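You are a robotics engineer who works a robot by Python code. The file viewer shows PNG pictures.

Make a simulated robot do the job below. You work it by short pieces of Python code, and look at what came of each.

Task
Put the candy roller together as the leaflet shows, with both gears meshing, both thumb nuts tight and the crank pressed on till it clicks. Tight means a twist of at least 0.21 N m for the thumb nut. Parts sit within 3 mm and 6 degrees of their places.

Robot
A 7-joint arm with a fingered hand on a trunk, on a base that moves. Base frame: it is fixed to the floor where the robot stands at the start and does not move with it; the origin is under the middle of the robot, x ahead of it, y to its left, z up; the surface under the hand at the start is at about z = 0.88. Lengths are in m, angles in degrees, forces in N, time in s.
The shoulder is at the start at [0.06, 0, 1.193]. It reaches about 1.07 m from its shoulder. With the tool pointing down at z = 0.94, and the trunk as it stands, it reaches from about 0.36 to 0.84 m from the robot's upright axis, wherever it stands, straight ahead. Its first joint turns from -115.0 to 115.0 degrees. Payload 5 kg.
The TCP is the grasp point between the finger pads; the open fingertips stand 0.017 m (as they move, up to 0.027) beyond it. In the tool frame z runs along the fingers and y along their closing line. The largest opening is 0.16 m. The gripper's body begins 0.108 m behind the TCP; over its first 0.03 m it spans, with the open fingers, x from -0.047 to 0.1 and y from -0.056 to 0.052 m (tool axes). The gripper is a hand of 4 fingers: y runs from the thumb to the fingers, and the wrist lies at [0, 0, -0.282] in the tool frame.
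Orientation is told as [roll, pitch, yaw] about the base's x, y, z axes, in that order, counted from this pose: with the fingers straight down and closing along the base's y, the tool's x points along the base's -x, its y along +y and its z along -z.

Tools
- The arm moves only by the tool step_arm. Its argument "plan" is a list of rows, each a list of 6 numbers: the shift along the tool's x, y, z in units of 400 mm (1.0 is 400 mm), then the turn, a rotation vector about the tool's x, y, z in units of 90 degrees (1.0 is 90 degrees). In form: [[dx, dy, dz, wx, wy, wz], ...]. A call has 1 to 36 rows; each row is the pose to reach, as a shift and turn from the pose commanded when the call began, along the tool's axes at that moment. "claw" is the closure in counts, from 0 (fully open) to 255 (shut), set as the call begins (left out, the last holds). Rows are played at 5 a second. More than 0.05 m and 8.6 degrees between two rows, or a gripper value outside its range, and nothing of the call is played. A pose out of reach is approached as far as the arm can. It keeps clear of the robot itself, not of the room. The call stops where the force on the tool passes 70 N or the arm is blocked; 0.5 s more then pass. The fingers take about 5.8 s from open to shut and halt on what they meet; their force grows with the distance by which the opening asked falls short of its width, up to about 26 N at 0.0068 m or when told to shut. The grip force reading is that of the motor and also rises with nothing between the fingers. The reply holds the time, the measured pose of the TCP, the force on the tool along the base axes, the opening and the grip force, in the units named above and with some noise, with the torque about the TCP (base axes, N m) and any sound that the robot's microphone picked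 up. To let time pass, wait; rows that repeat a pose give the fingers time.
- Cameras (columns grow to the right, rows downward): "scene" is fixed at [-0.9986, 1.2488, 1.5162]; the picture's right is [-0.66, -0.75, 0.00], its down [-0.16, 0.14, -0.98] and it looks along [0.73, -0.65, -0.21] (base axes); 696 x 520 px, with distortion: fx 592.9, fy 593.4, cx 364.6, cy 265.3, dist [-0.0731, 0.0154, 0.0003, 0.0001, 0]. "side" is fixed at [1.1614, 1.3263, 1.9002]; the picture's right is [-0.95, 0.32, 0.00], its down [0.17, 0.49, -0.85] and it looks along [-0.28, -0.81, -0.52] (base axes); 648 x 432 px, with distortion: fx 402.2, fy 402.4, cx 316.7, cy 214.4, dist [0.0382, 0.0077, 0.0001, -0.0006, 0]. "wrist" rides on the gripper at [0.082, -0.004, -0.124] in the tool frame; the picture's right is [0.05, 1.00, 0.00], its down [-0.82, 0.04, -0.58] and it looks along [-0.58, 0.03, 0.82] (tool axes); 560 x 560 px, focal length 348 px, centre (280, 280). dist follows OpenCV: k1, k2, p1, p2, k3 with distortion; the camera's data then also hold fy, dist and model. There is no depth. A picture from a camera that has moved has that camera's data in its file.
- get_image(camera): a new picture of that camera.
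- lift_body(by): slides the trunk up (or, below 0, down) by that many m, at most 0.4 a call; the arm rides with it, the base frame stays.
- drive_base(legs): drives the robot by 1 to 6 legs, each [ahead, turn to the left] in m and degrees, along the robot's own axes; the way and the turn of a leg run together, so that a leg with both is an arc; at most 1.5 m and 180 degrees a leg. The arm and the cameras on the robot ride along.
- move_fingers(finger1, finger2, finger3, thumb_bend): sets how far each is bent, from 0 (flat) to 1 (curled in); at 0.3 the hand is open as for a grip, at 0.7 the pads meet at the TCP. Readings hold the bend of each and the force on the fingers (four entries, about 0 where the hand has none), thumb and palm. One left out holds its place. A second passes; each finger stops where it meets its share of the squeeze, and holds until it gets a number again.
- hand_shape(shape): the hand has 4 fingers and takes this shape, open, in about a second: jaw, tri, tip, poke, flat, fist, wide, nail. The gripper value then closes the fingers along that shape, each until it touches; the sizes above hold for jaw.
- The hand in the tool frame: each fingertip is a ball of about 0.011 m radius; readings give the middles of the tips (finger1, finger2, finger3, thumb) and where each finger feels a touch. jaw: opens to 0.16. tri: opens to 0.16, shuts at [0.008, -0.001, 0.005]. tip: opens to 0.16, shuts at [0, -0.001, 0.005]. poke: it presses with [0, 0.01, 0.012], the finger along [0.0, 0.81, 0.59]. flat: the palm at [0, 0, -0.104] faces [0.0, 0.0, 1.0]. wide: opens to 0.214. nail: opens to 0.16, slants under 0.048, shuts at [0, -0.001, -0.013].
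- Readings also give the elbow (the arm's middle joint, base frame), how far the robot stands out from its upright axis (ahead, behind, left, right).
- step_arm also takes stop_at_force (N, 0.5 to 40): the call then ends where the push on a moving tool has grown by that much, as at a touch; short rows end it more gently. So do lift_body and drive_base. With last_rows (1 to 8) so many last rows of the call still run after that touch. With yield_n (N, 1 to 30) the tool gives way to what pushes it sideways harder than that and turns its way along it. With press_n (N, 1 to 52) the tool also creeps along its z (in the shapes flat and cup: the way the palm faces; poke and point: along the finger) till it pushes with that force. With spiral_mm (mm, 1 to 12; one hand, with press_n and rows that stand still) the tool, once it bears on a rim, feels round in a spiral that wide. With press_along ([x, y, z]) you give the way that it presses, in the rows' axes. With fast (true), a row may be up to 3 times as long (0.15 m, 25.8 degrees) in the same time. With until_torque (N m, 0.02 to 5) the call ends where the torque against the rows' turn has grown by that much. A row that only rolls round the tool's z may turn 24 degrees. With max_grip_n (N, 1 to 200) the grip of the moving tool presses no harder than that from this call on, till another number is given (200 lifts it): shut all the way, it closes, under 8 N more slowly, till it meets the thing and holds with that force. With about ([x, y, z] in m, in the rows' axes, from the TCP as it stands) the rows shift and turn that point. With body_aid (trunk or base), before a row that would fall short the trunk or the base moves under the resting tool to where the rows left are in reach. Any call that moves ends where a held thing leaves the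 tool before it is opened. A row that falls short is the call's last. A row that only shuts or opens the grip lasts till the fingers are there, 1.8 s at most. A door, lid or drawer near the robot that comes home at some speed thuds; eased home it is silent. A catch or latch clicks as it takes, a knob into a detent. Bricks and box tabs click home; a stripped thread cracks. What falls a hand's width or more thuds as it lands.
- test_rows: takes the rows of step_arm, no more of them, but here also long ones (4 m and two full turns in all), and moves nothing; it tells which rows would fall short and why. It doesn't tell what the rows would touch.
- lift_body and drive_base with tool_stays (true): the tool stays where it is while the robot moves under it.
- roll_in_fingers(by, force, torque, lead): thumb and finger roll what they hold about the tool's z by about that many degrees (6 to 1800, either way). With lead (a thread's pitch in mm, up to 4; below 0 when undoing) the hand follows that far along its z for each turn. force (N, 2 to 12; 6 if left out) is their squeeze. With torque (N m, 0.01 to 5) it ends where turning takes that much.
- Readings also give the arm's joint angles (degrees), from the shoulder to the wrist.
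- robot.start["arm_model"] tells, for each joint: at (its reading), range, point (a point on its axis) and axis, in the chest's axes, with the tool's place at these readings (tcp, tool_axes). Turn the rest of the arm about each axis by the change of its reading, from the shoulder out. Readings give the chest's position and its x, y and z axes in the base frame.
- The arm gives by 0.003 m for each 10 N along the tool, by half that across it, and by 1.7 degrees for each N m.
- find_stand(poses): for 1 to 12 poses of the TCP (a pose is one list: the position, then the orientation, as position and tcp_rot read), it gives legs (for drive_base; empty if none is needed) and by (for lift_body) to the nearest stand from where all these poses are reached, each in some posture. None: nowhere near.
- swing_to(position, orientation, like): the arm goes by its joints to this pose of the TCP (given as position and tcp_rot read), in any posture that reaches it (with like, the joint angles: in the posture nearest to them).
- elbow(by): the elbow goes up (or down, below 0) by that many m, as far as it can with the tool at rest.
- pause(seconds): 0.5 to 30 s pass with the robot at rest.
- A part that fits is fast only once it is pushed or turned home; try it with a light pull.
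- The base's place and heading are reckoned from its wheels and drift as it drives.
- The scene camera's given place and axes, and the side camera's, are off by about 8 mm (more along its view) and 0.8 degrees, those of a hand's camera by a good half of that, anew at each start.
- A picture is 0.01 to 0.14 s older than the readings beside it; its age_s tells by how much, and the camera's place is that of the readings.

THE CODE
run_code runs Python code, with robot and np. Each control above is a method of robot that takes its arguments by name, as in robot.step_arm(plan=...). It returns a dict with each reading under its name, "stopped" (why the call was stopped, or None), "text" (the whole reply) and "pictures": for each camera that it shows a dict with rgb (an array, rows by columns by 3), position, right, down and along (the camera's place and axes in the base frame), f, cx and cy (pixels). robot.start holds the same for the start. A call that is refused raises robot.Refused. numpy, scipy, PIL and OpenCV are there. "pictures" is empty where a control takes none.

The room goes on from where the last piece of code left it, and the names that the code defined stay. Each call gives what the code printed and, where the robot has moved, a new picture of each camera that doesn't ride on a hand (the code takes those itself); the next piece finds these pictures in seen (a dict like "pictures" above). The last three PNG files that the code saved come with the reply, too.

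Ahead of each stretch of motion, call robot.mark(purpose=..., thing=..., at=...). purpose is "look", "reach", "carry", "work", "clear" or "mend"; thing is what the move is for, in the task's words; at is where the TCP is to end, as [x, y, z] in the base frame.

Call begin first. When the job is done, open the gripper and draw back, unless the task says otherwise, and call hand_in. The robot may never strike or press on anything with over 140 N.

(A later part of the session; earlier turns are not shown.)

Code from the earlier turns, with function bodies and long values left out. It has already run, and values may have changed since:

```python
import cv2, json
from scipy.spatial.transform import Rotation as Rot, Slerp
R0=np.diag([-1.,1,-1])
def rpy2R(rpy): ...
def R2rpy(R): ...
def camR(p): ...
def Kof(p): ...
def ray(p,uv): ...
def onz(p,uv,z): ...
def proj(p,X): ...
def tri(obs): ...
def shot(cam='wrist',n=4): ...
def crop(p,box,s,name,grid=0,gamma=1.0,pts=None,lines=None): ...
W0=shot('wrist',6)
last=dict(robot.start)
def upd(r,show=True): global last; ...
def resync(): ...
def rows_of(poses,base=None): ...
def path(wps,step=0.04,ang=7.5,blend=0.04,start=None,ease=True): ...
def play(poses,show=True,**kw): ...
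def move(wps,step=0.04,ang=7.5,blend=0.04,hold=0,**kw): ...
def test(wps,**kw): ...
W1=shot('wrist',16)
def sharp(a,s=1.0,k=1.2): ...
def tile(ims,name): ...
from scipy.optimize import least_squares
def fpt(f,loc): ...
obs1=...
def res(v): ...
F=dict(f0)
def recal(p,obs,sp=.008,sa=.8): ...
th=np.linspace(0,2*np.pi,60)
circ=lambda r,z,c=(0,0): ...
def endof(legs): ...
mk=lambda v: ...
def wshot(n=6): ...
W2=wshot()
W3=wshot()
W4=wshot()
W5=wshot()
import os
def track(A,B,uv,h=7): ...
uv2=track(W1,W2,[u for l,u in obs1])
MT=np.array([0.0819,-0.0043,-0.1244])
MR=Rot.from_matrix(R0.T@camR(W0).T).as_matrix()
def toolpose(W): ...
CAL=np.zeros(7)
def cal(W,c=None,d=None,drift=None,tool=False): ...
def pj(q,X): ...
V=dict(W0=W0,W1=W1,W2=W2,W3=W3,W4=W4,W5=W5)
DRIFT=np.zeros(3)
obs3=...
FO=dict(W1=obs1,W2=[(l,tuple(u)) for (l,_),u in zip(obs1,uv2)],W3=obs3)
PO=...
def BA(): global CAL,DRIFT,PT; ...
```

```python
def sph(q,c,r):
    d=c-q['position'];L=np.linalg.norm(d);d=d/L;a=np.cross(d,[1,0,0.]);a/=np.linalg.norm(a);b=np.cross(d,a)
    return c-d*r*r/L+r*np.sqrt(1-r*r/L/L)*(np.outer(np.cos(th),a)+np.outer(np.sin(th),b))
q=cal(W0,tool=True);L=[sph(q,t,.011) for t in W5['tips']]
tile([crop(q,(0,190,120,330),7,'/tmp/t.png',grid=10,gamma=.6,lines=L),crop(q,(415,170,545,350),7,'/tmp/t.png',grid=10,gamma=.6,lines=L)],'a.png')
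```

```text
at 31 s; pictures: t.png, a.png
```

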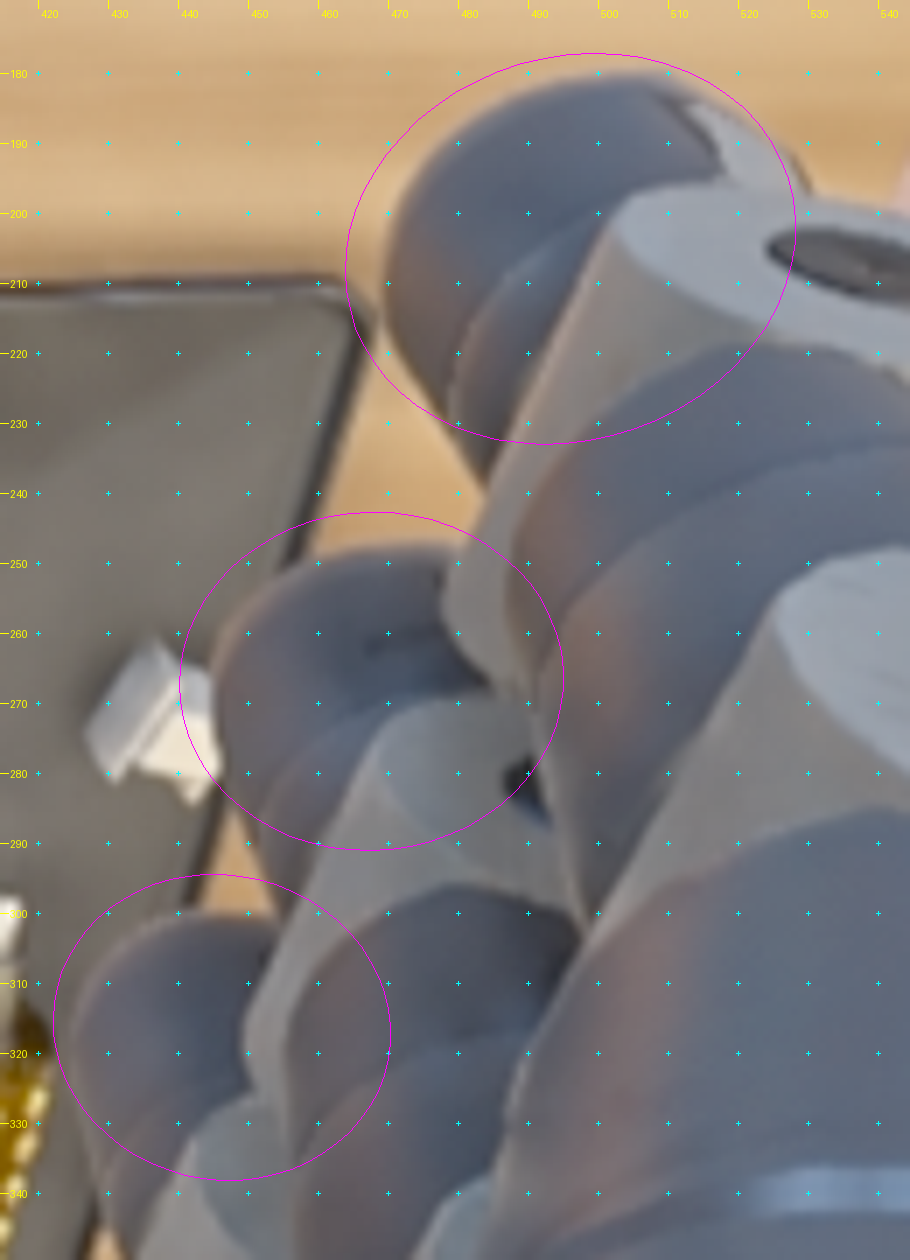

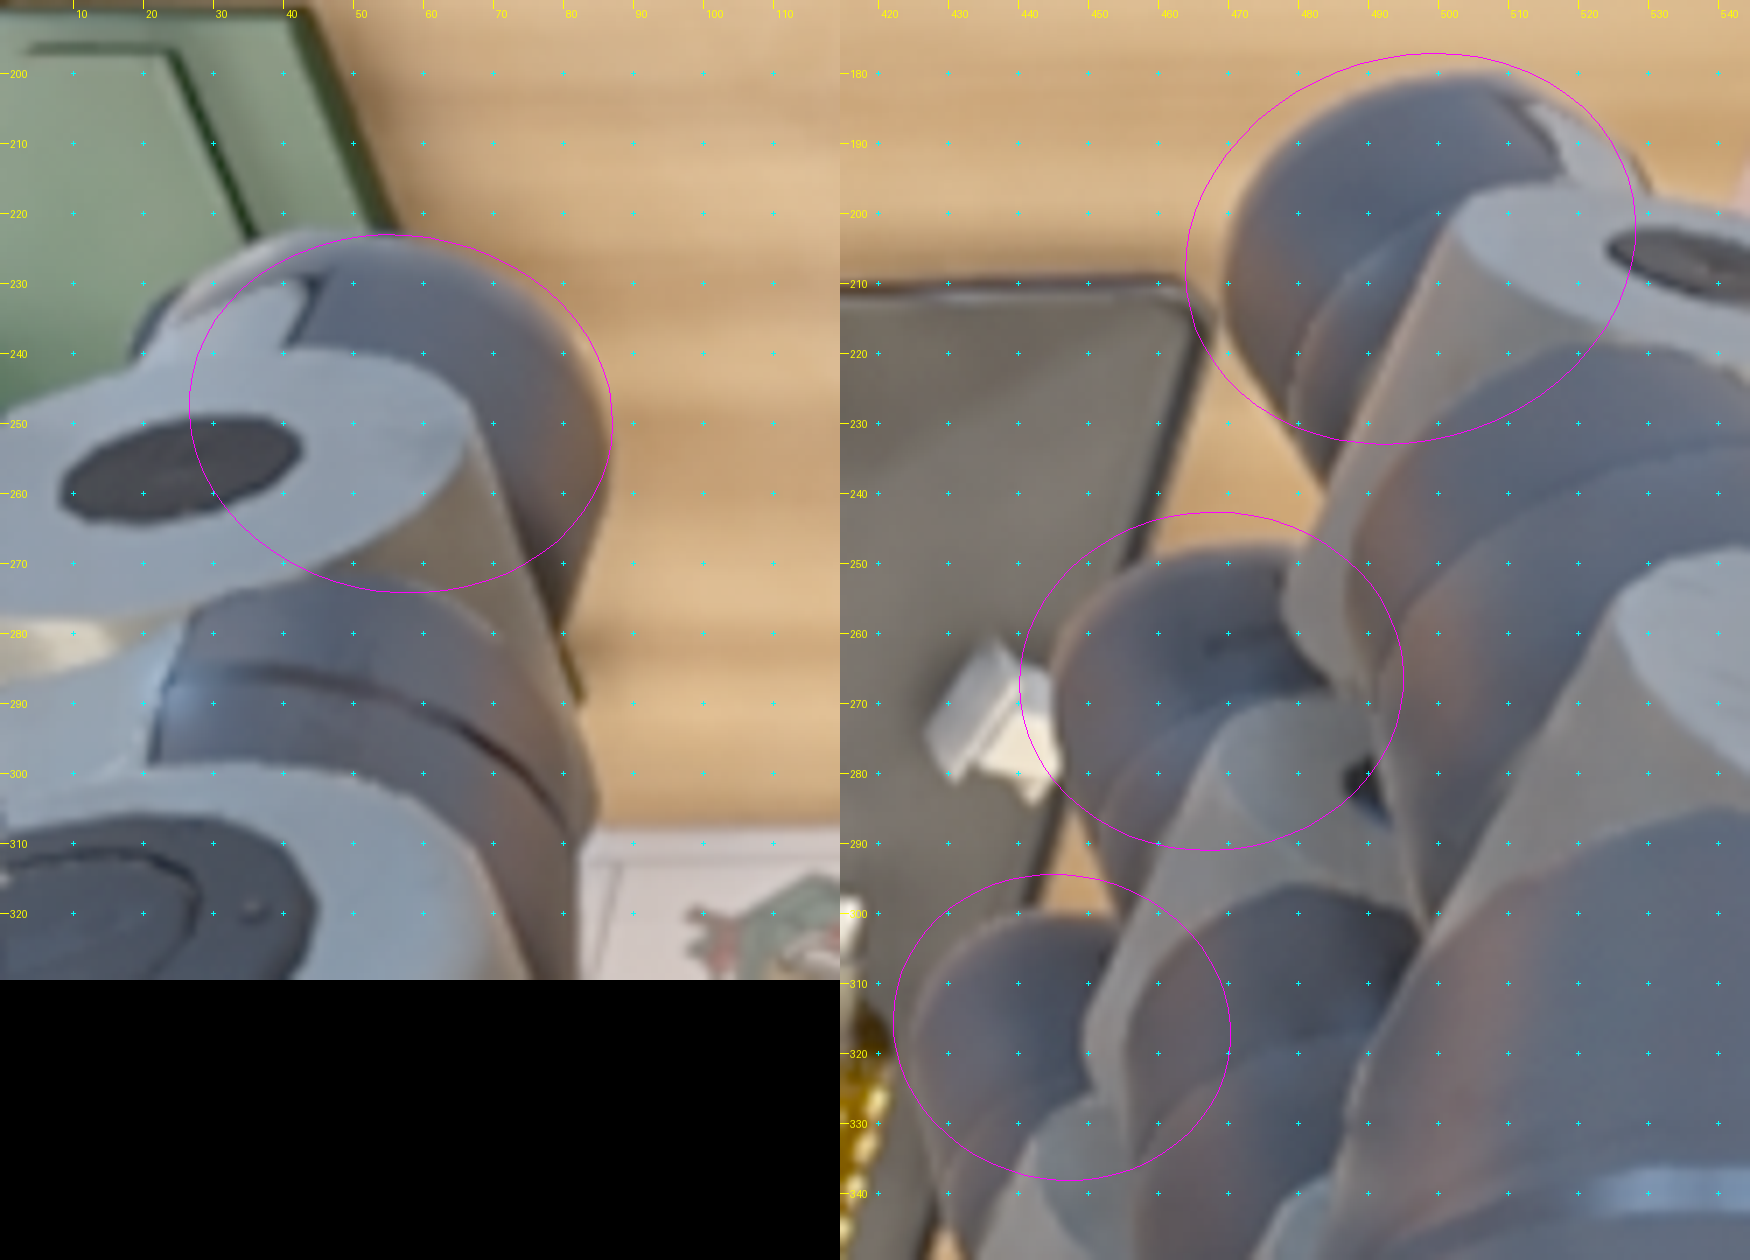

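```python
import inspect
CZ=0.0012
def BA(verbose=True):
    global CAL,DRIFT,PT
    fn=list(F);pn=list(PO);vn=[v for v in V if v in FO or any(v in o for o in PO.values())]
    P0=[tri([(cal(V[v]),u) for v,u in PO[n].items()])[0] for n in pn]
    FC={v:(compile('['+','.join('('+','.join(l)+')' for l,u in o)+']','','eval'),np.array([u for l,u in o])) for v,o in FO.items()}
    x0=np.r_[CAL,DRIFT,[F[n] for n in fn],np.ravel(P0),np.zeros(6*len(vn))]
    def un(x):
        i=10+len(fn);j=i+3*len(pn);return x[:7],x[7:10],dict(zip(fn,x[10:i])),x[i:j].reshape(-1,3),x[j:].reshape(-1,6)
    def rs(x,det=False):
        c,dr,f,P,D=un(x);Q={v:cal(V[v],c,D[i],dr if V[v].get('pre') else None) for i,v in enumerate(vn)};o={}
        Z=Rot.from_euler('z',f['yaw'],degrees=True).as_matrix()
        for v,(code,uv) in FC.items(): o[v]=(pj(Q[v],np.array(eval(code,{},f))@Z.T+[f['x'],f['y'],0])-uv).ravel()
        for n,X in zip(pn,P): o[n]=np.concatenate([pj(Q[v],X)[0]-u for v,u in PO[n].items()])
        if det: return o
        return np.r_[np.concatenate(list(o.values()))/.4,c[:2]/.004,(c[2]-CZ)/.0002,c[3:6]/.45,c[6]/.3,dr/[.01,.01,1],(D/([.0005]*3+[.08]*3)).ravel()]
    s=least_squares(rs,x0,x_scale='jac',loss='soft_l1',f_scale=2);c,dr,f,P,D=un(s.x)
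    CAL,DRIFT=c,dr;F.update(f);PT=dict(zip(pn,P))
    for i,v in enumerate(vn): V[v]['d']=D[i]
    print('cal',c);print({k:round(float(v),4) for k,v in F.items()})
    if verbose: print({k:v.round(4).tolist() for k,v in PT.items()})
BA()
def axes_of(m):
    return Rot.from_euler('xyz',[m.get('roll',0),m.get('pitch',0),m['yaw']],degrees=True).as_matrix(),np.array([m['x'],m['y'],m['z']])
TH=np.linspace(0,2*np.pi,181)
def rcirc(m,s,r):
    R,o=axes_of(m);return o+np.c_[TH*0+s,r*np.cos(TH),r*np.sin(TH)]@R.T
def dpoly(P,u):
    a=P[:-1];d=P[1:]-a;t=np.clip(((u-a)*d).sum(1)/((d*d).sum(1)+1e-12),0,1);e=a+d*t[:,None]-u;i=np.argmin((e*e).sum(1))
    return np.linalg.norm(e[i])*np.sign(d[i,0]*e[i,1]-d[i,1]*e[i,0]+1e-15)
def fit(m,free,obs,prior=None,quiet=False):
    # obs: (cam,'p',(x,y,z),uv) | (cam,'c',(s,r),[uv..]) | (cam,'s',r,[uv..])
    def rs(v):
        g=dict(m);g.update(zip(free,v));R,o=axes_of(g);E=lambda e:eval(e,{},g) if isinstance(e,str) else e;out=[]
        for q,k,a,uv in obs:
            if k=='p': out+=list(proj(q,o+R@np.array([E(e) for e in a]))[0]-uv)
            elif k=='c':
                P=proj(q,rcirc(g,E(a[0]),E(a[1])));out+=[dpoly(P,np.array(u)) for u in uv]
            elif k=='l':
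                P=proj(q,[o+R@np.array([E(e) for e in b]) for b in a]);d=P[1]-P[0];d/=np.linalg.norm(d);out+=[d[0]*(u[1]-P[0,1])-d[1]*(u[0]-P[0,0]) for u in uv]
            elif k=='s':
                for u in uv:
                    c,w=ray(q,u);n=np.cross(w,R[:,0]);n/=np.linalg.norm(n);out.append((abs(n@(o-c))-E(a))*q['f']/np.linalg.norm(o-c))
        for k,(mu,sd) in (prior or {}).items(): out.append((g[k]-mu)/sd*.4)
        return np.array(out)
    s=least_squares(rs,[m[k] for k in free],x_scale='jac',diff_step=None);g=dict(m);g.update(zip(free,map(float,s.x)))
    sd=.4*np.sqrt(np.diag(np.linalg.pinv(s.jac.T@s.jac)))
    if not quiet: print(' '.join('%s=%.4f(%.4f)'%(k,g[k],e) for k,e in zip(free,sd)),'| rms %.2f max %.2f'%(np.sqrt((s.fun**2).mean()),abs(s.fun).max()))
    return g
c5,c0=cal(W5),cal(W0)
m=dict(x=.835,y=.643,z=.912,yaw=4,rj=.008,rb=.02,rg=.0225,rs=.0045,sj1=.07,sg=.047,sb1=.033,sb0=-.047,sj0=-.075,ss=-.095)
RD=fit(m,['x','y','z','yaw','rj','rb','rg','rs','sg','sb1','sb0','sj0','ss'],[
(c5,'s','rj',[(210.2,62),(235,61.5),(213,95),(237,95),(234,248),(253.5,248),(253,260)]),(c5,'p',('sj1',0,0),(222.5,60.3)),
(c5,'c',('sg','rg'),[(227,106.7)]),(c5,'s','rg',[(259.7,104),(195.5,108)]),(c5,'c',('sb1','rb'),[(228,132)]),(c5,'s','rb',[(200.8,133),(215.7,232),(265.3,229)]),
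(c5,'c',('sb0','rb'),[(236,245.3),(222,241),(257,241)]),(c5,'c',('sj0','rj'),[(239,266.3),(251.5,264.8)]),(c5,'c',('ss','rs'),[(245.3,279.8)]),(c5,'s','rs',[(240.3,270),(250,270)]),
(c0,'c',('sj1','rj'),[(398.7,365.8)]),(c0,'s','rb',[(421.8,324),(413.8,352)]),(c0,'c',('sb1','rb'),[(404,357.8)])])
def rl(m): 
    L=[rcirc(m,m[s],m[r]) for s,r in [('sj1','rj'),('sg','rg'),('sb1','rb'),('sb0','rb'),('sj0','rj')]]
    if 'ss' in m: L.append(rcirc(m,m['ss'],m['rs']))
    return L
m=dict(RD);m.pop('ss');m.update(y=.572,x=.84,sj0=-.07)
RU=fit(m,['x','y','yaw','sj0'],[(c5,'s','rj',[(333.5,58),(358.8,58),(356.7,90),(324,248),(343,248)]),(c5,'p',('sj1',0,0),(346.2,56)),(c5,'c',('sg','rg'),[(343,102.3)]),(c5,'c',('sb1','rb'),[(342,128)]),
(c5,'s','rb',[(372,128),(310,229)]),(c5,'c',('sb0','rb'),[(336,242),(318,238),(354,238.5)]),(c5,'c',('sj0','rj'),[(334,260)])])
tile([crop(c5,(180,40,400,300),4,'/tmp/t.jpg',grid=20,gamma=.7,lines=rl(RD)+rl(RU)),crop(c0,(345,285,430,375),11,'/tmp/t.jpg',grid=10,gamma=.6,lines=rl(RD)+rl(RU))],'a.png')
```

```text
cal [ 0.0014  0.0043  0.0012  0.0398 -0.4789 -0.1356 -0.0878]
{'x': 0.7065, 'y': 0.0017, 'yaw': 1.9555, 'zt': 1.01, 'yi': 0.0525, 'yo': 0.0677, 'xs': 0.0089, 'xo': 0.0317, 'zs': 0.9264, 'zstud': 1.0378, 'xstud': 0.021, 'xp': 0.0563, 'yp': 0.022, 'zp': 0.9474, 'zpin': 0.9622, 'xb': 0.0738, 'zb': 0.8939, 'xf': 0.1045, 'yb': 0.0716, 'z0': 0.8845}
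{'nutA': [0.637, 0.587, 0.9003], 'nutB': [0.9166, 0.4748, 0.9006], 'blk3': [0.6934, 0.5485, 0.9093], 'blk2': [0.7434, 0.4307, 0.9094], 'blk1': [0.8219, 0.2477, 0.912], 'blk4': [0.7017, 0.6678, 0.9095], 'chand': [0.8234, 0.4918, 0.9403], 'hole1': [0.7987, 0.42, 0.9038], 'hole2': [0.9205, 0.3891, 0.9051], 'cc1': [0.7861, 0.427, 0.9048], 'cc2': [0.7912, 0.3696, 0.9038], 'cc3': [0.9336, 0.3817, 0.9046], 'ch1': [0.7349, 0.3493, 0.8894], 'ch2': [0.701, 0.3211, 0.8888], 'leaf': [0.8126, 0.1845, 0.886]}
x=0.8398(0.0002) y=0.6461(0.0001) z=0.9126(0.0007) yaw=5.1936(0.0715) rj=0.0073(0.0001) rb=0.0190(0.0002) rg=0.0201(0.0002) rs=0.0040(0.0002) sg=0.0422(0.0003) sb1=0.0264(0.0003) sb0=-0.0438(0.0004) sj0=-0.0780(0.0006) ss=-0.0919(0.0007) | rms 0.57 max 1.37
x=0.8462(0.0001) y=0.5737(0.0001) yaw=5.0920(0.1038) sj0=-0.0761(0.0004) | rms 0.22 max 0.37
at 31 s; pictures: a.png
```

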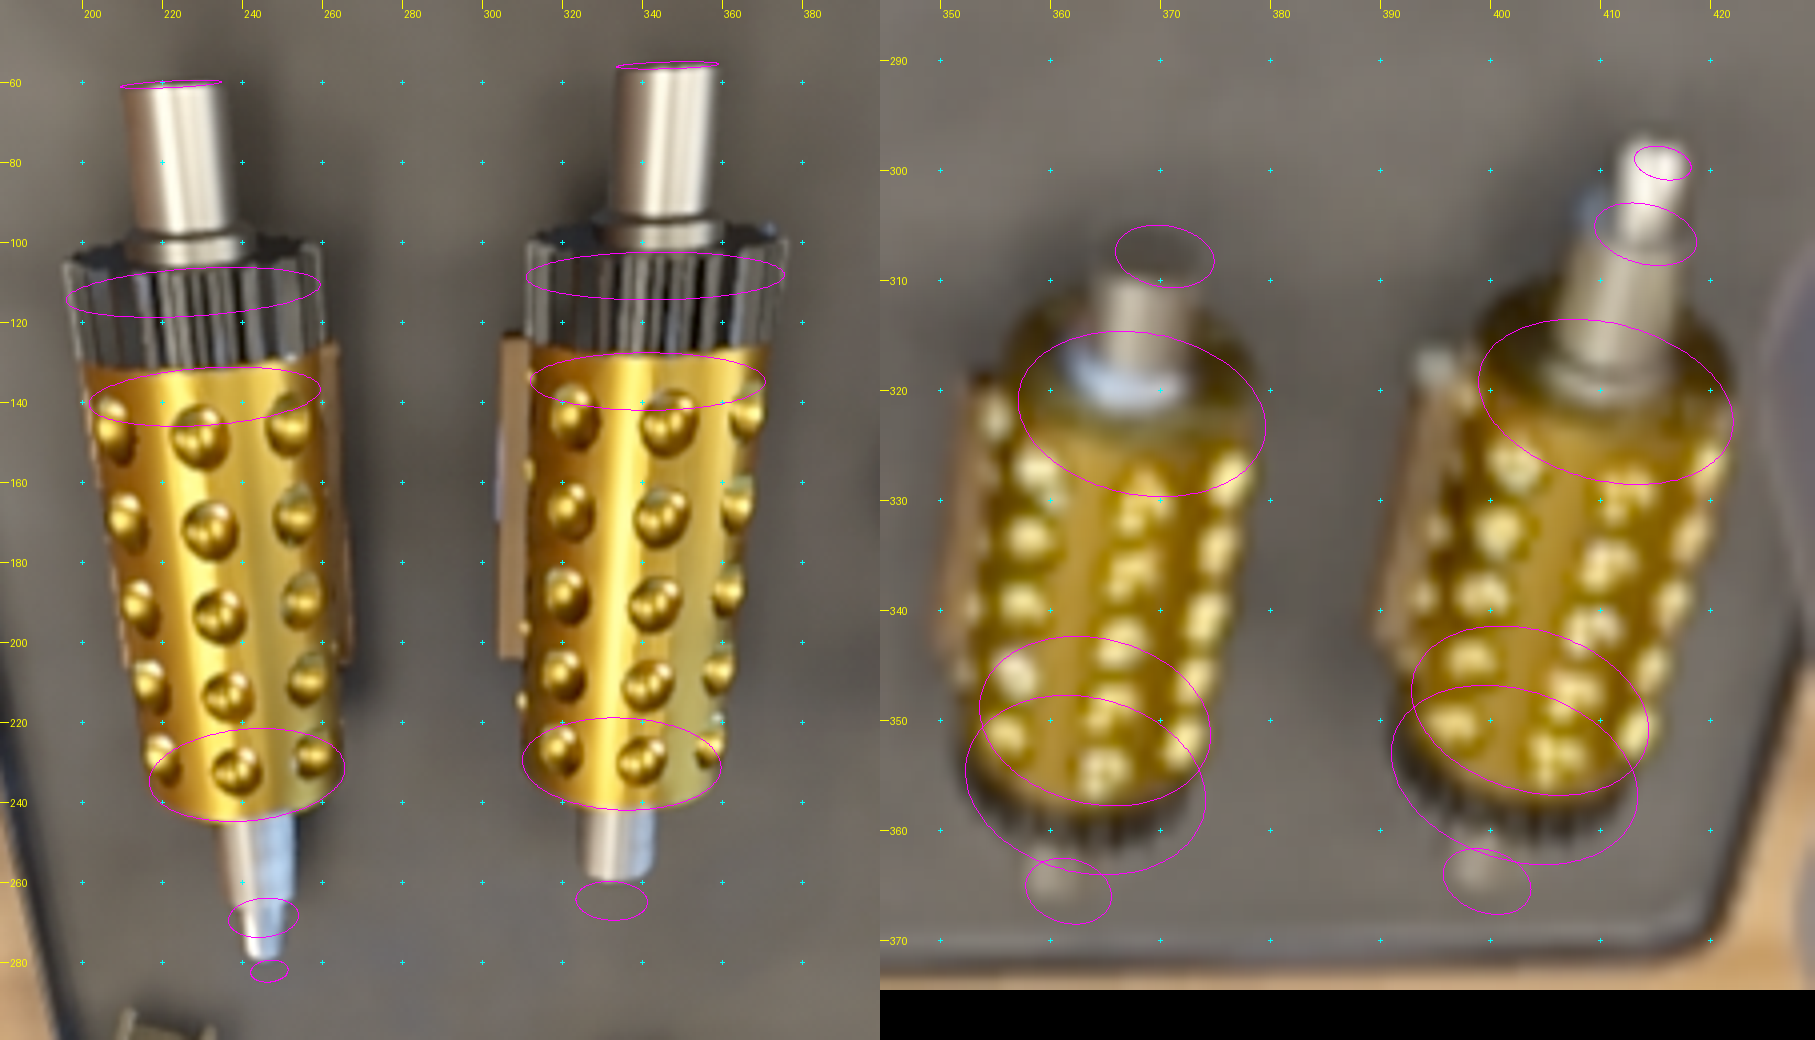

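```python
def rcirc(m,s,r,full=False):
    R,o=axes_of(m);T=TH if full else np.linspace(-.2,np.pi+.2,91);return o+np.c_[T*0+s,r*np.cos(T),r*np.sin(T)]@R.T
m=dict(x=.838,y=.646,z=.910,yaw=5,rj=.0075,rb=.019,rg=.021,rs=.004,sj1=.07,sg=.047,sb1=.033,sb0=-.047,sj0=-.075,ss=-.09,sc1=.05,sc0=-.05,rc=.0105)
RD=fit(m,['x','y','z','yaw','rj','rb','rg','rs','sg','sb1','sb0','sj0','ss','sc1','sc0'],[
(c5,'s','rj',[(210.2,62),(235,61.5),(213,95),(237,95),(234,248),(253.5,248),(253,260)]),(c5,'p',('sj1',0,0),(222.5,60.3)),
(c5,'c',('sg','rg'),[(227,106.7)]),(c5,'s','rg',[(259.7,104),(195.5,108)]),(c5,'c',('sb1','rg'),[(228,132)]),(c5,'s','rb',[(200.8,133),(215.7,232),(265.3,229)]),
(c5,'c',('sb0','rb'),[(236,245.3),(222,241),(257,241)]),(c5,'c',('sj0','rj'),[(239,266.3),(251.5,264.8)]),(c5,'c',('ss','rs'),[(245.3,279.8)]),(c5,'s','rs',[(240.3,270),(250,270)]),
(c5,'c',('sc1','rc'),[(227,99.3)]),(c0,'c',('sc0','rc'),[(410.5,318.3)]),
(c0,'c',('sj1','rj'),[(398.7,365.8)]),(c0,'s','rb',[(421.8,324),(413.8,352)]),(c0,'c',('sb1','rb'),[(404,357.8)]),(c0,'c',('sb0','rb'),[(410,324)]),(c0,'c',('sb0','-rb'),[(403,311),(419,313)]),(c0,'c',('ss','-rs'),[(415,297.3)])])
def rl(m): 
    L=[rcirc(m,m[s],m[r],True) for s,r in [('sj1','rj'),('sc1','rc'),('sg','rg'),('sb1','rb'),('sb0','rb'),('sj0','rj')]]
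    if 'ss' in m: L.append(rcirc(m,m['ss'],m['rs'],True))
    return L
m=dict(RD);m.pop('ss');m.update(y=.572,x=.84,sj0=-.07)
RU=fit(m,['x','y','yaw','sj0'],[(c5,'s','rj',[(333.5,58),(358.8,58),(356.7,90),(324,248),(343,248)]),(c5,'p',('sj1',0,0),(346.2,56)),(c5,'c',('sg','rg'),[(343,102.3)]),(c5,'c',('sb1','rg'),[(342,128)]),
(c5,'s','rb',[(372,128),(310,229)]),(c5,'c',('sb0','rb'),[(336,242),(318,238),(354,238.5)]),(c5,'c',('sj0','rj'),[(334,260)])])
tile([crop(c5,(180,40,400,300),3,'/tmp/t.jpg',grid=20,gamma=.7,lines=rl(RD)+rl(RU)),crop(c0,(345,285,430,375),8,'/tmp/t.jpg',grid=10,gamma=.6,lines=rl(RD)+rl(RU))],'a.png')
```

```text
x=0.8396(0.0002) y=0.6469(0.0001) z=0.9073(0.0003) yaw=5.1554(0.0720) rj=0.0076(0.0001) rb=0.0194(0.0002) rg=0.0205(0.0002) rs=0.0041(0.0002) sg=0.0479(0.0003) sb1=0.0339(0.0003) sb0=-0.0467(0.0003) sj0=-0.0745(0.0004) ss=-0.0897(0.0005) sc1=0.0504(0.0003) sc0=-0.0538(0.0010) | rms 0.50 max 1.33
x=0.8462(0.0001) y=0.5728(0.0001) yaw=5.0972(0.1036) sj0=-0.0700(0.0004) | rms 0.28 max 0.56
at 31 s; pictures: a.png
```

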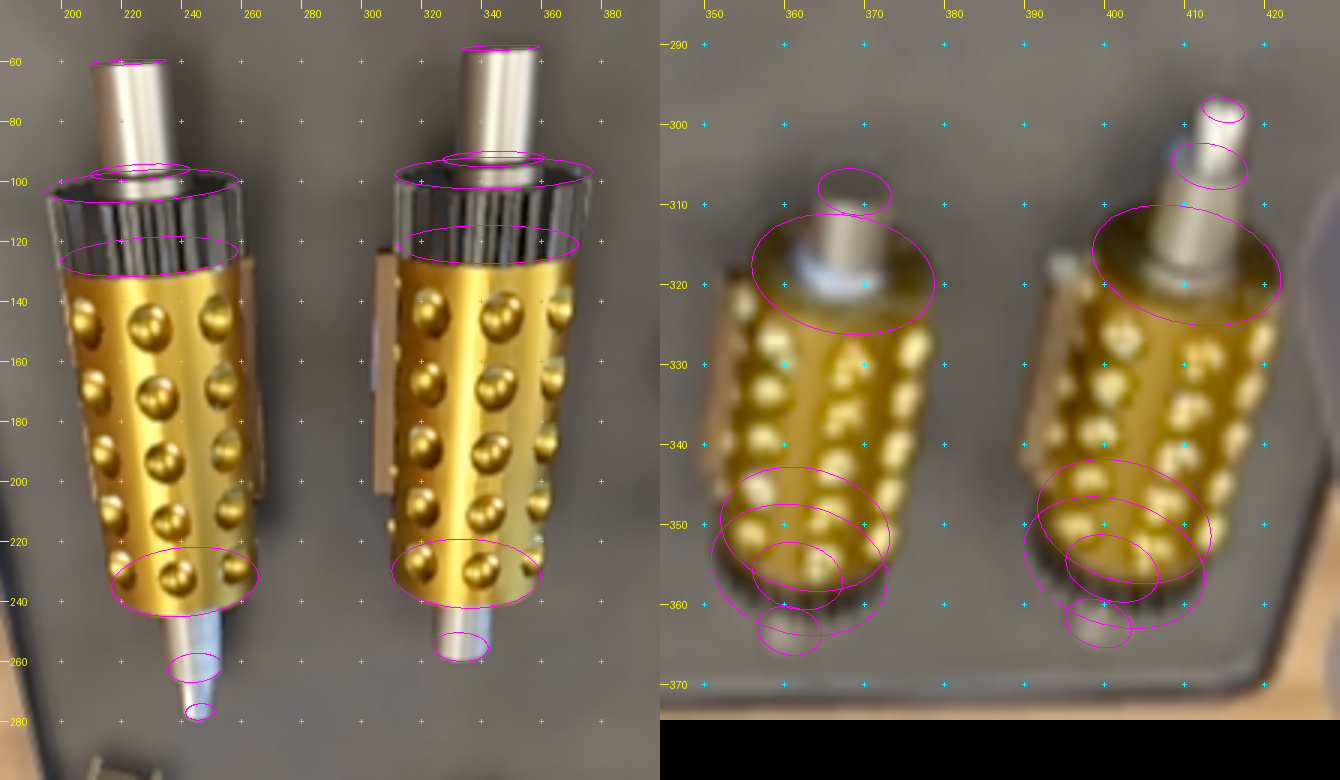

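```python
def claw(w): return int(round(255*(1-w/0.16)))
def ax(yaw): return np.array([np.cos(np.radians(yaw)),np.sin(np.radians(yaw)),0])
Z=np.array([0,0,1.])
def hand(): print('w',last['grip_width'],'bend',last['bend'],'ff',last['finger forces'],'tips',last['fingertips'],'q',last['joint angles'])
g=np.array([RD['x'],RD['y'],RD['z']])-.0025*ax(RD['yaw'])
robot.mark(purpose='reach',thing='drive roller',at=list(map(float,g+.005*Z)))
move([(g+.085*Z,[0,0,RD['yaw']-180]),(g+.055*Z,None)],step=.005,claw=claw(.052));hand()
W6=wshot();c6=cal(W6);crop(c6,(0,0,560,560),2,'a.png',lines=rl(RD)+rl(RU))
S=shot('scene');crop(S,(70,240,190,390),6,'b.png')
```

```text
t 35.0 pos [0.8363, 0.6464, 0.9628] rot [0.2, 0.0, -174.6] F [0.6, -0.8, 0.1] T [-0.03, -0.04, 0.01] w 0.0517 gf 0.0 stopped None
w 0.0517 bend [0.57, 0.57, 0.57, 0.57] ff [0.1, 0.0, 0.0, 0.0, 0.1, 0.0] tips [[0.03, 0.0356, 0.0055], [-0.0003, 0.0365, 0.0057], [-0.0302, 0.0363, 0.0066], [0.0001, -0.0379, 0.0035]] q [-25.4, 61.4, -1.4, 48.7, -22.6, 82.8, 95.4]
at 35 s; pictures: scene, side, a.png, b.png
```

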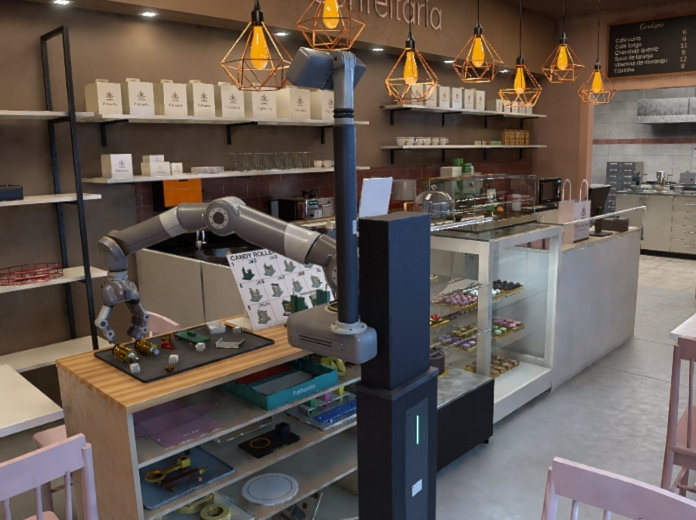

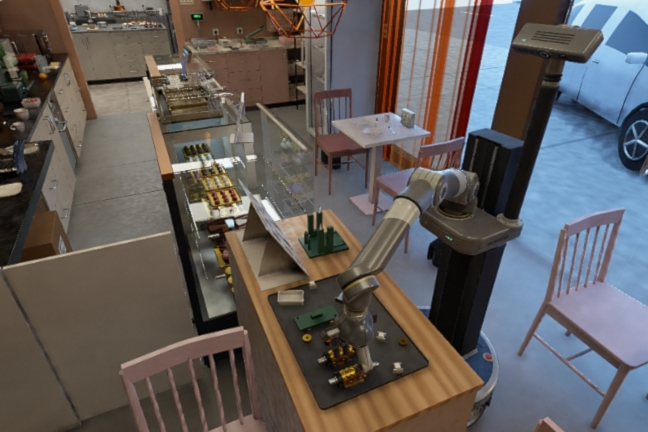

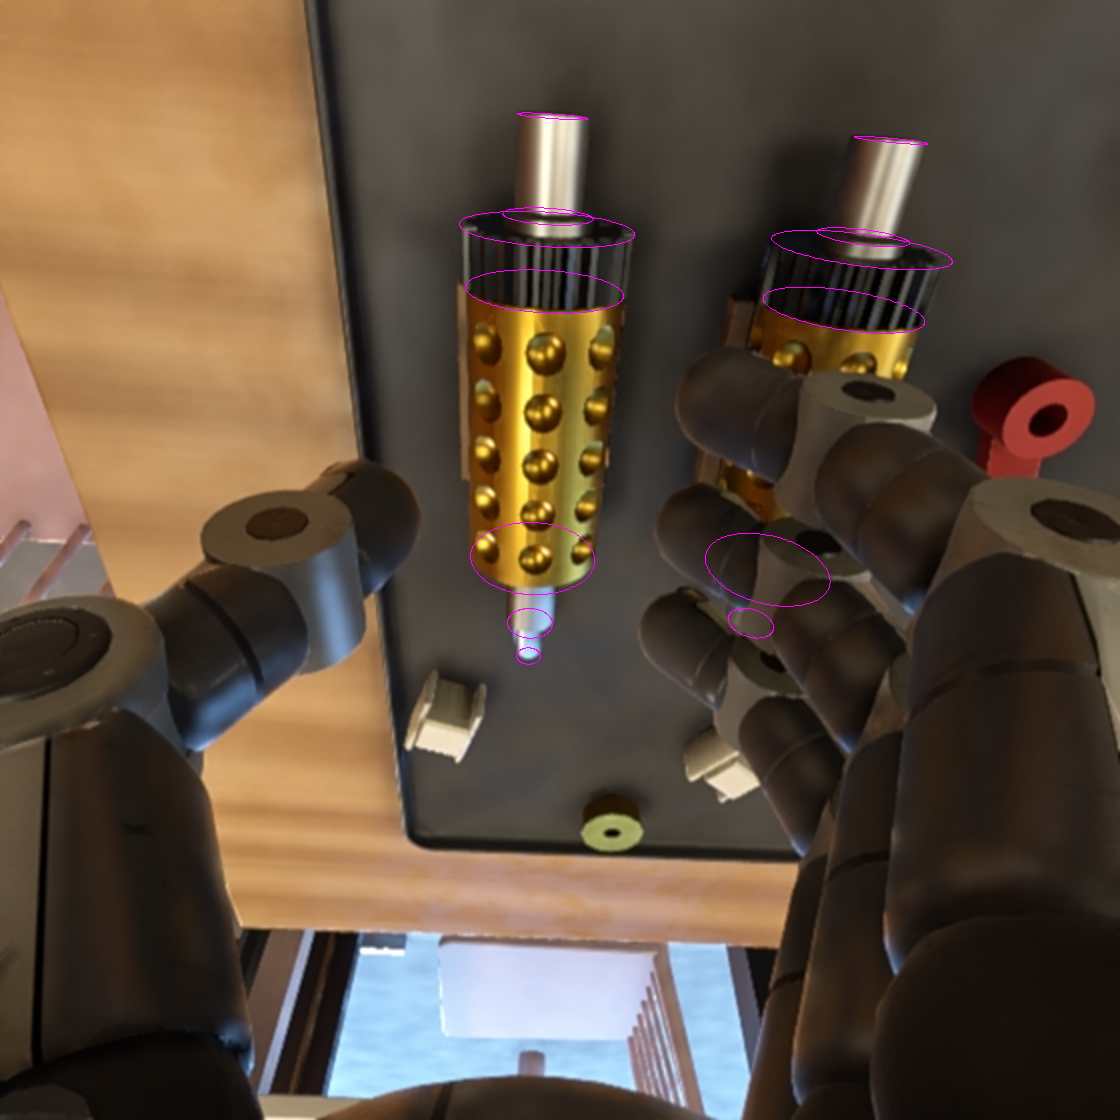

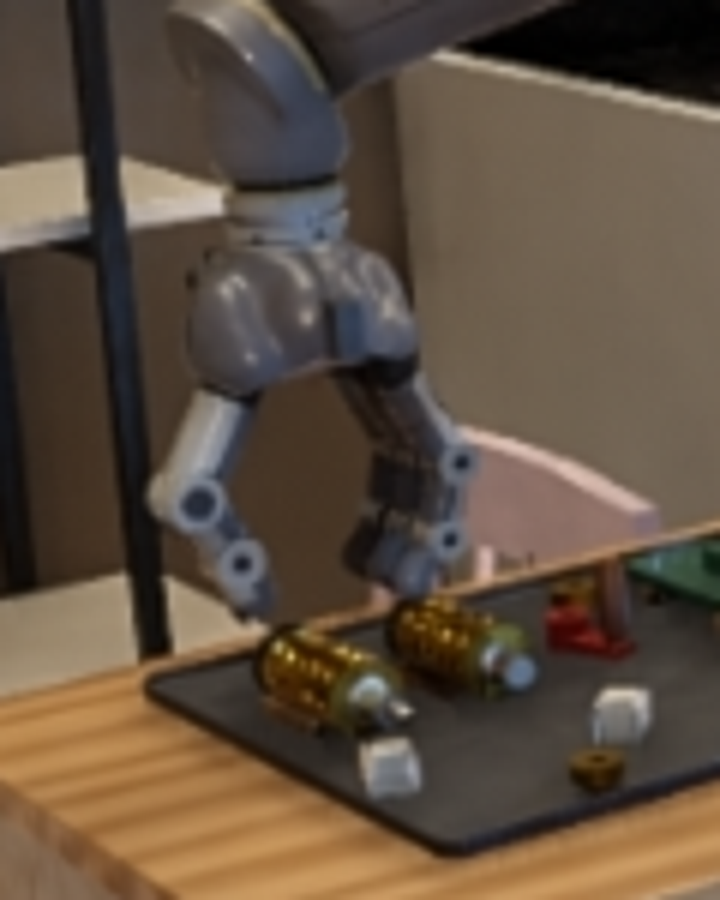

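```python
def onx(q,uv,x):
    o,v=ray(q,uv);return o+v*(x-o[0])/v[0]
t6=cal(W6,tool=True);t0=cal(W0,tool=True)
for x in (.040,.042):
    print('f1',onx(t6,(434,195.5),x),onx(t6,(535,260),x),'open',onx(t0,(539.5,208),x))
    print('f2',onx(t6,(408,271),x-.03),'f3',onx(t6,(391,330),x-.06))
for x in (.011,.013): print('th',onx(t6,(138.5,261.5),x),onx(t6,(22,322),x+.002),'open',onx(t0,(25.5,256.5),x))
crop(c6,(195,45,330,390),4,'a.png',grid=10,gamma=.7)
crop(c6,(330,170,560,310),6,'b.png',grid=10,gamma=.6,lines=[cal(W6)['tool'][0]+sph(t6,t,.011)@cal(W6)['tool'][1].T for t in W6['tips']])
```

```text
f1 [ 0.04    0.0552 -0.0098] [ 0.04    0.0662 -0.0498] open [ 0.04    0.0884 -0.016 ]
f2 [ 0.01    0.0538 -0.0119] f3 [-0.02    0.054  -0.0135]
f1 [ 0.042   0.0526 -0.0151] [ 0.042   0.0632 -0.0532] open [ 0.042   0.0843 -0.0209]
f2 [ 0.012   0.0523 -0.015 ] f3 [-0.018   0.053  -0.0157]
th [ 0.011  -0.0483 -0.0155] [ 0.013  -0.0683 -0.0515] open [ 0.011  -0.089  -0.0157]
th [ 0.013  -0.0469 -0.0185] [ 0.015  -0.0664 -0.0535] open [ 0.013  -0.0865 -0.0186]
at 35 s; pictures: a.png, b.png
```

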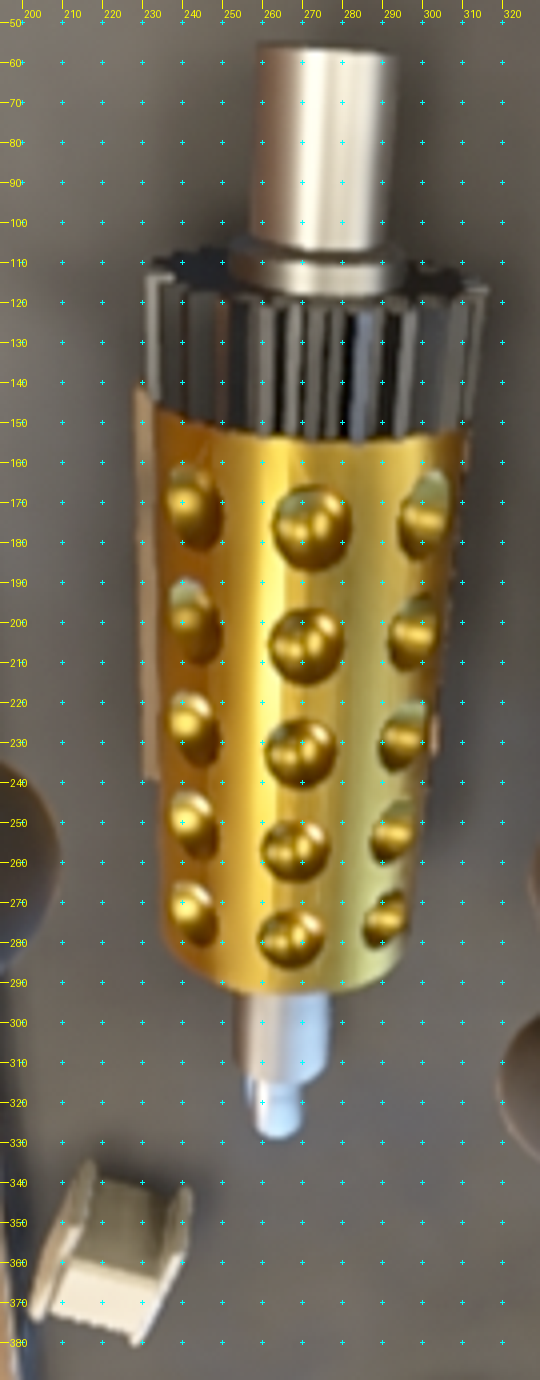

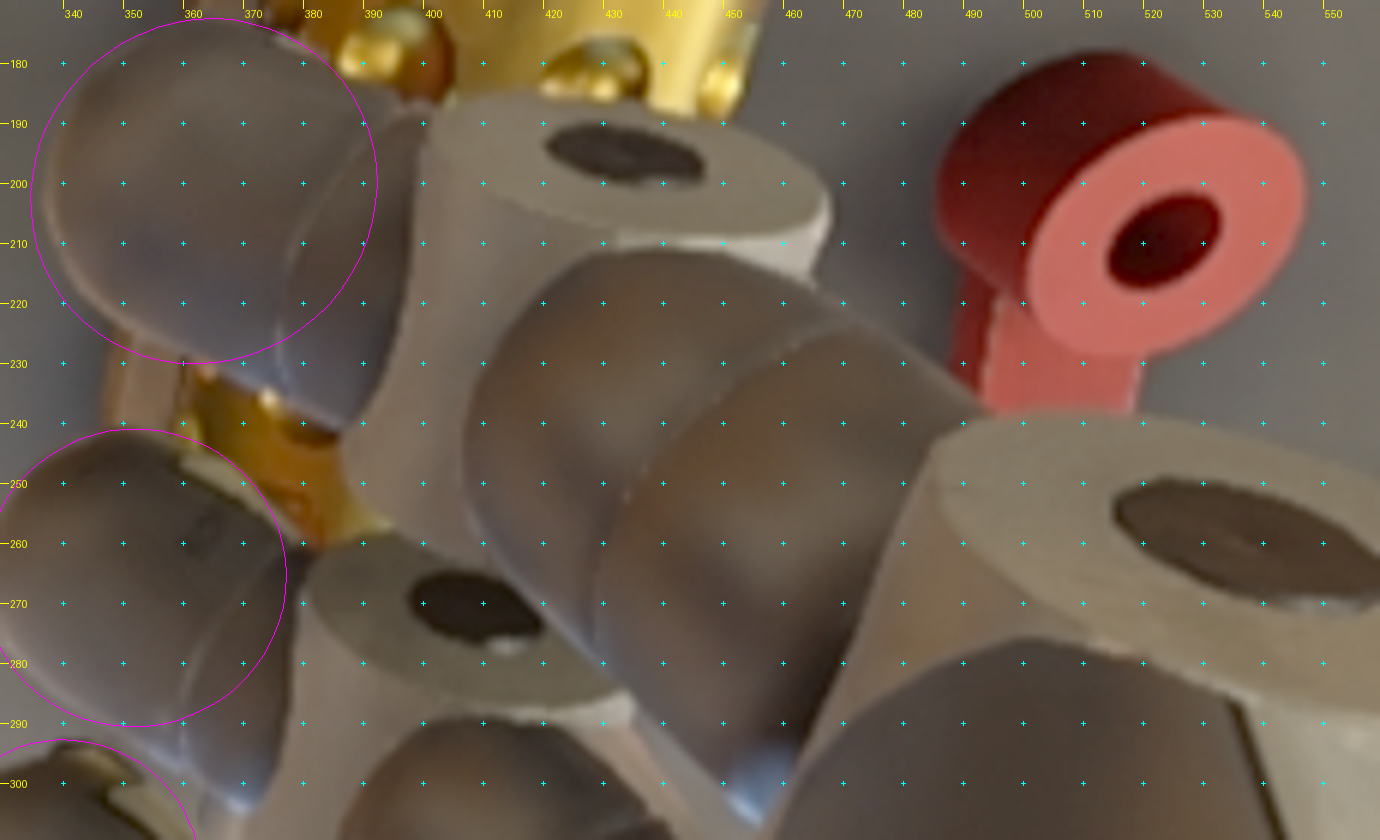

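```python
V['W6']=W6;PO['nutA']['W6']=(305.8,416);PO['blk4']['W6']=(220.5,369);PO['chub']=dict(W5=(435.6,160),W6=(523.6,209.7))
for i,(a,b) in enumerate(zip([(229.6,149),(232,172.2),(234.4,193.6),(236.6,213.7),(238.7,232.7)],[(272.3,176.3),(270.9,205.8),(269.5,232.6),(268.2,257),(267,279.2)])): PO['bump%d'%i]=dict(W5=a,W6=b)
BA();print(W5['d'],W6['d'])
c0,c5,c6=cal(W0),cal(W5),cal(W6)
oRD=[(c5,'s','rj',[(210.2,62),(235,61.5),(213,95),(237,95),(234,248),(253.5,248),(253,260)]),(c5,'p',('sj1',0,0),(222.5,60.3)),
(c5,'c',('sg','rg'),[(227,106.7)]),(c5,'s','rg',[(259.7,104),(195.5,108)]),(c5,'c',('sb1','rg'),[(228,132)]),(c5,'s','rb',[(200.8,133),(215.7,232),(265.3,229)]),
(c5,'c',('sb0','rb'),[(236,245.3),(222,241),(257,241)]),(c5,'c',('sj0','rj'),[(239,266.3),(251.5,264.8)]),(c5,'c',('ss','rs'),[(245.3,279.8)]),(c5,'s','rs',[(240.3,270),(250,270)]),
(c5,'c',('sc1','rc'),[(227,99.3)]),(c0,'c',('sc0','rc'),[(410.5,318.3)]),
(c0,'c',('sj1','rj'),[(398.7,365.8)]),(c0,'s','rb',[(421.8,324),(413.8,352)]),(c0,'c',('sb1','rb'),[(404,357.8)]),(c0,'c',('sb0','-rb'),[(403,311),(419,313)]),(c0,'c',('ss','-rs'),[(415,297.8)]),
(c6,'s','rj',[(258.5,60),(294,62),(257,100),(291.7,100),(252.7,297),(277,297)]),(c6,'c',('sj1','rj'),[(276,56.3)]),(c6,'c',('sc1','rc'),[(273,110.3)]),(c6,'c',('sg','rg'),[(273,121.8)]),(c6,'c',('sb1','rg'),[(272,154.3)]),
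(c6,'s','rg',[(230.8,116),(316.5,118)]),(c6,'s','rb',[(232.7,160),(311.5,160),(234.2,275),(296.3,280)]),(c6,'c',('sb0','rb'),[(265,293),(243,288),(287,289.5)]),(c6,'c',('sj0','rj'),[(272,314.5)]),(c6,'c',('ss','rs'),[(263.5,329)])]
RD['pitch']=0
RD=fit(RD,['x','y','z','yaw','pitch','rj','rb','rg','rs','sg','sb1','sb0','sj0','ss','sc1','sc0'],oRD)
```

```text
cal [ 0.0013  0.0042  0.0012  0.0401 -0.4854 -0.1086 -0.0648]
{'x': 0.7064, 'y': 0.0016, 'yaw': 1.9369, 'zt': 1.0101, 'yi': 0.0524, 'yo': 0.0677, 'xs': 0.0088, 'xo': 0.0317, 'zs': 0.9265, 'zstud': 1.0379, 'xstud': 0.021, 'xp': 0.0562, 'yp': 0.022, 'zp': 0.9476, 'zpin': 0.9623, 'xb': 0.0738, 'zb': 0.8941, 'xf': 0.1044, 'yb': 0.0716, 'z0': 0.8847}
{'nutA': [0.637, 0.5869, 0.8997], 'nutB': [0.9168, 0.4746, 0.9003], 'blk3': [0.6935, 0.5483, 0.9088], 'blk2': [0.7434, 0.4304, 0.9091], 'blk1': [0.8219, 0.2474, 0.9118], 'blk4': [0.7019, 0.6674, 0.9087], 'chand': [0.8235, 0.4915, 0.9399], 'hole1': [0.7988, 0.4197, 0.9035], 'hole2': [0.9206, 0.3887, 0.9049], 'cc1': [0.7862, 0.4267, 0.9045], 'cc2': [0.7912, 0.3693, 0.9036], 'cc3': [0.9337, 0.3814, 0.9043], 'ch1': [0.7348, 0.349, 0.8891], 'ch2': [0.7009, 0.3208, 0.8886], 'leaf': [0.8126, 0.1843, 0.8862], 'chub': [0.857, 0.5036, 0.902], 'bump0': [0.8616, 0.6484, 0.9205], 'bump1': [0.8467, 0.6471, 0.9213], 'bump2': [0.8317, 0.6458, 0.9216], 'bump3': [0.8165, 0.6445, 0.9217], 'bump4': [0.8008, 0.6432, 0.9209]}
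[ 0.     -0.0001 -0.0001 -0.0178 -0.0212  0.0015] [-0.0003  0.0004  0.0006  0.0106  0.0481 -0.0322]
x=0.8399(0.0001) y=0.6472(0.0001) z=0.9061(0.0003) yaw=4.9912(0.0538) pitch=-0.0388(0.2895) rj=0.0078(0.0001) rb=0.0197(0.0001) rg=0.0204(0.0001) rs=0.0041(0.0002) sg=0.0474(0.0002) sb1=0.0336(0.0002) sb0=-0.0466(0.0002) sj0=-0.0748(0.0004) ss=-0.0899(0.0005) sc1=0.0500(0.0002) sc0=-0.0533(0.0009) | rms 0.62 max 1.61
at 35 s; pictures: none, as the robot has not moved
```

```python
def Rx(a): return Rot.from_euler('x',a,degrees=True).as_matrix()
def Ry(a): return Rot.from_euler('y',a,degrees=True).as_matrix()
def Rz(a): return Rot.from_euler('z',a,degrees=True).as_matrix()
def down(yaw): return rpy2R([0,0,yaw])
Rg=down(5.05-180)@Rx(-5);ctr=np.array([RD['x'],.647,.9065]);pg=ctr-Rg@[.0025,-.0008,.004]
r=move([(pg+.03*Z,Rg),(pg,Rg)],step=.008,ang=3,blend=.01,claw=claw(.0485),stop_at_force=5);hand()
if not r['stopped']:
    r=play([(pg,Rg)]*4,claw=255);print(r['text'])
W7=wshot();c7=cal(W7);crop(c7,(100,0,500,420),3,'a.png',lines=rl(RD))
```

```text
t 37.6 pos [0.8373, 0.6459, 0.9109] rot [5.0, 0.1, -174.7] F [0.6, 0.1, -0.5] T [-0.01, 0.0, -0.01] w 0.0472 gf 0.1 stopped None
w 0.0472 bend [0.58, 0.58, 0.58, 0.58] ff [0.1, 0.0, 0.0, 0.0, 0.0, 0.1] tips [[0.0296, 0.0345, 0.0077], [-0.0004, 0.0354, 0.0077], [-0.0292, 0.0348, 0.0071], [-0.0002, -0.0375, 0.0046]] q [-27.9, 68.3, -3.9, 43.2, -25.1, 84.3, 97.1]
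t 39.3 pos [0.8368, 0.6471, 0.9101] rot [5.0, 0.1, -174.7] F [-0.3, 2.2, 0.9] T [-0.02, -0.01, -0.01] w 0.0352 gf 25.7 stopped None
time_s: 39.3
position: [0.8368, 0.6471, 0.9101]
tcp_rot: [5.0, 0.1, -174.7]
ft_force: [-0.3, 2.2, 0.9]
mean force: [0.11, 0.81, 0.03]
ft_torque: [-0.02, -0.01, -0.01]
grip_width: 0.0352
finger_force: 25.7
shape: jaw
bend: [0.62, 0.62, 0.62, 0.61]
finger forces: [7.3, 7.3, 7.5, 0.1, 24.5, 0.1]
fingertips: [[0.0297, 0.0264, 0.0064], [0.0001, 0.0267, 0.0055], [-0.0303, 0.0258, 0.0052], [0.0001, -0.0295, 0.004]]
touch: [[0.0295, 0.0191, 0.0062], [-0.0001, 0.0191, 0.0055], [-0.0293, 0.0185, 0.006], [-0.0007, -0.0205, 0.0042]]
joint angles: [-27.9, 68.3, -3.9, 43.2, -25.1, 84.2, 97.2]
elbow: [0.5241, 0.448, 1.2958]
joints allow a turn about the tool's z of: [80.0, -280.0]
trunk travel left (down, up): [-0.802, 0.188]
robot x, y, heading: [0.1695, 0.2115, 10.1]
stands out: [0.842, 0.302, 0.4, 0.345]
chest position: [0.1697, 0.2112, 1.1925]
chest axes: [[0.9843, 0.1764, -0.0003], [-0.1764, 0.9843, -0.0004], [0.0002, 0.0005, 1.0]]
at 39 s; pictures: scene, side, a.png
```

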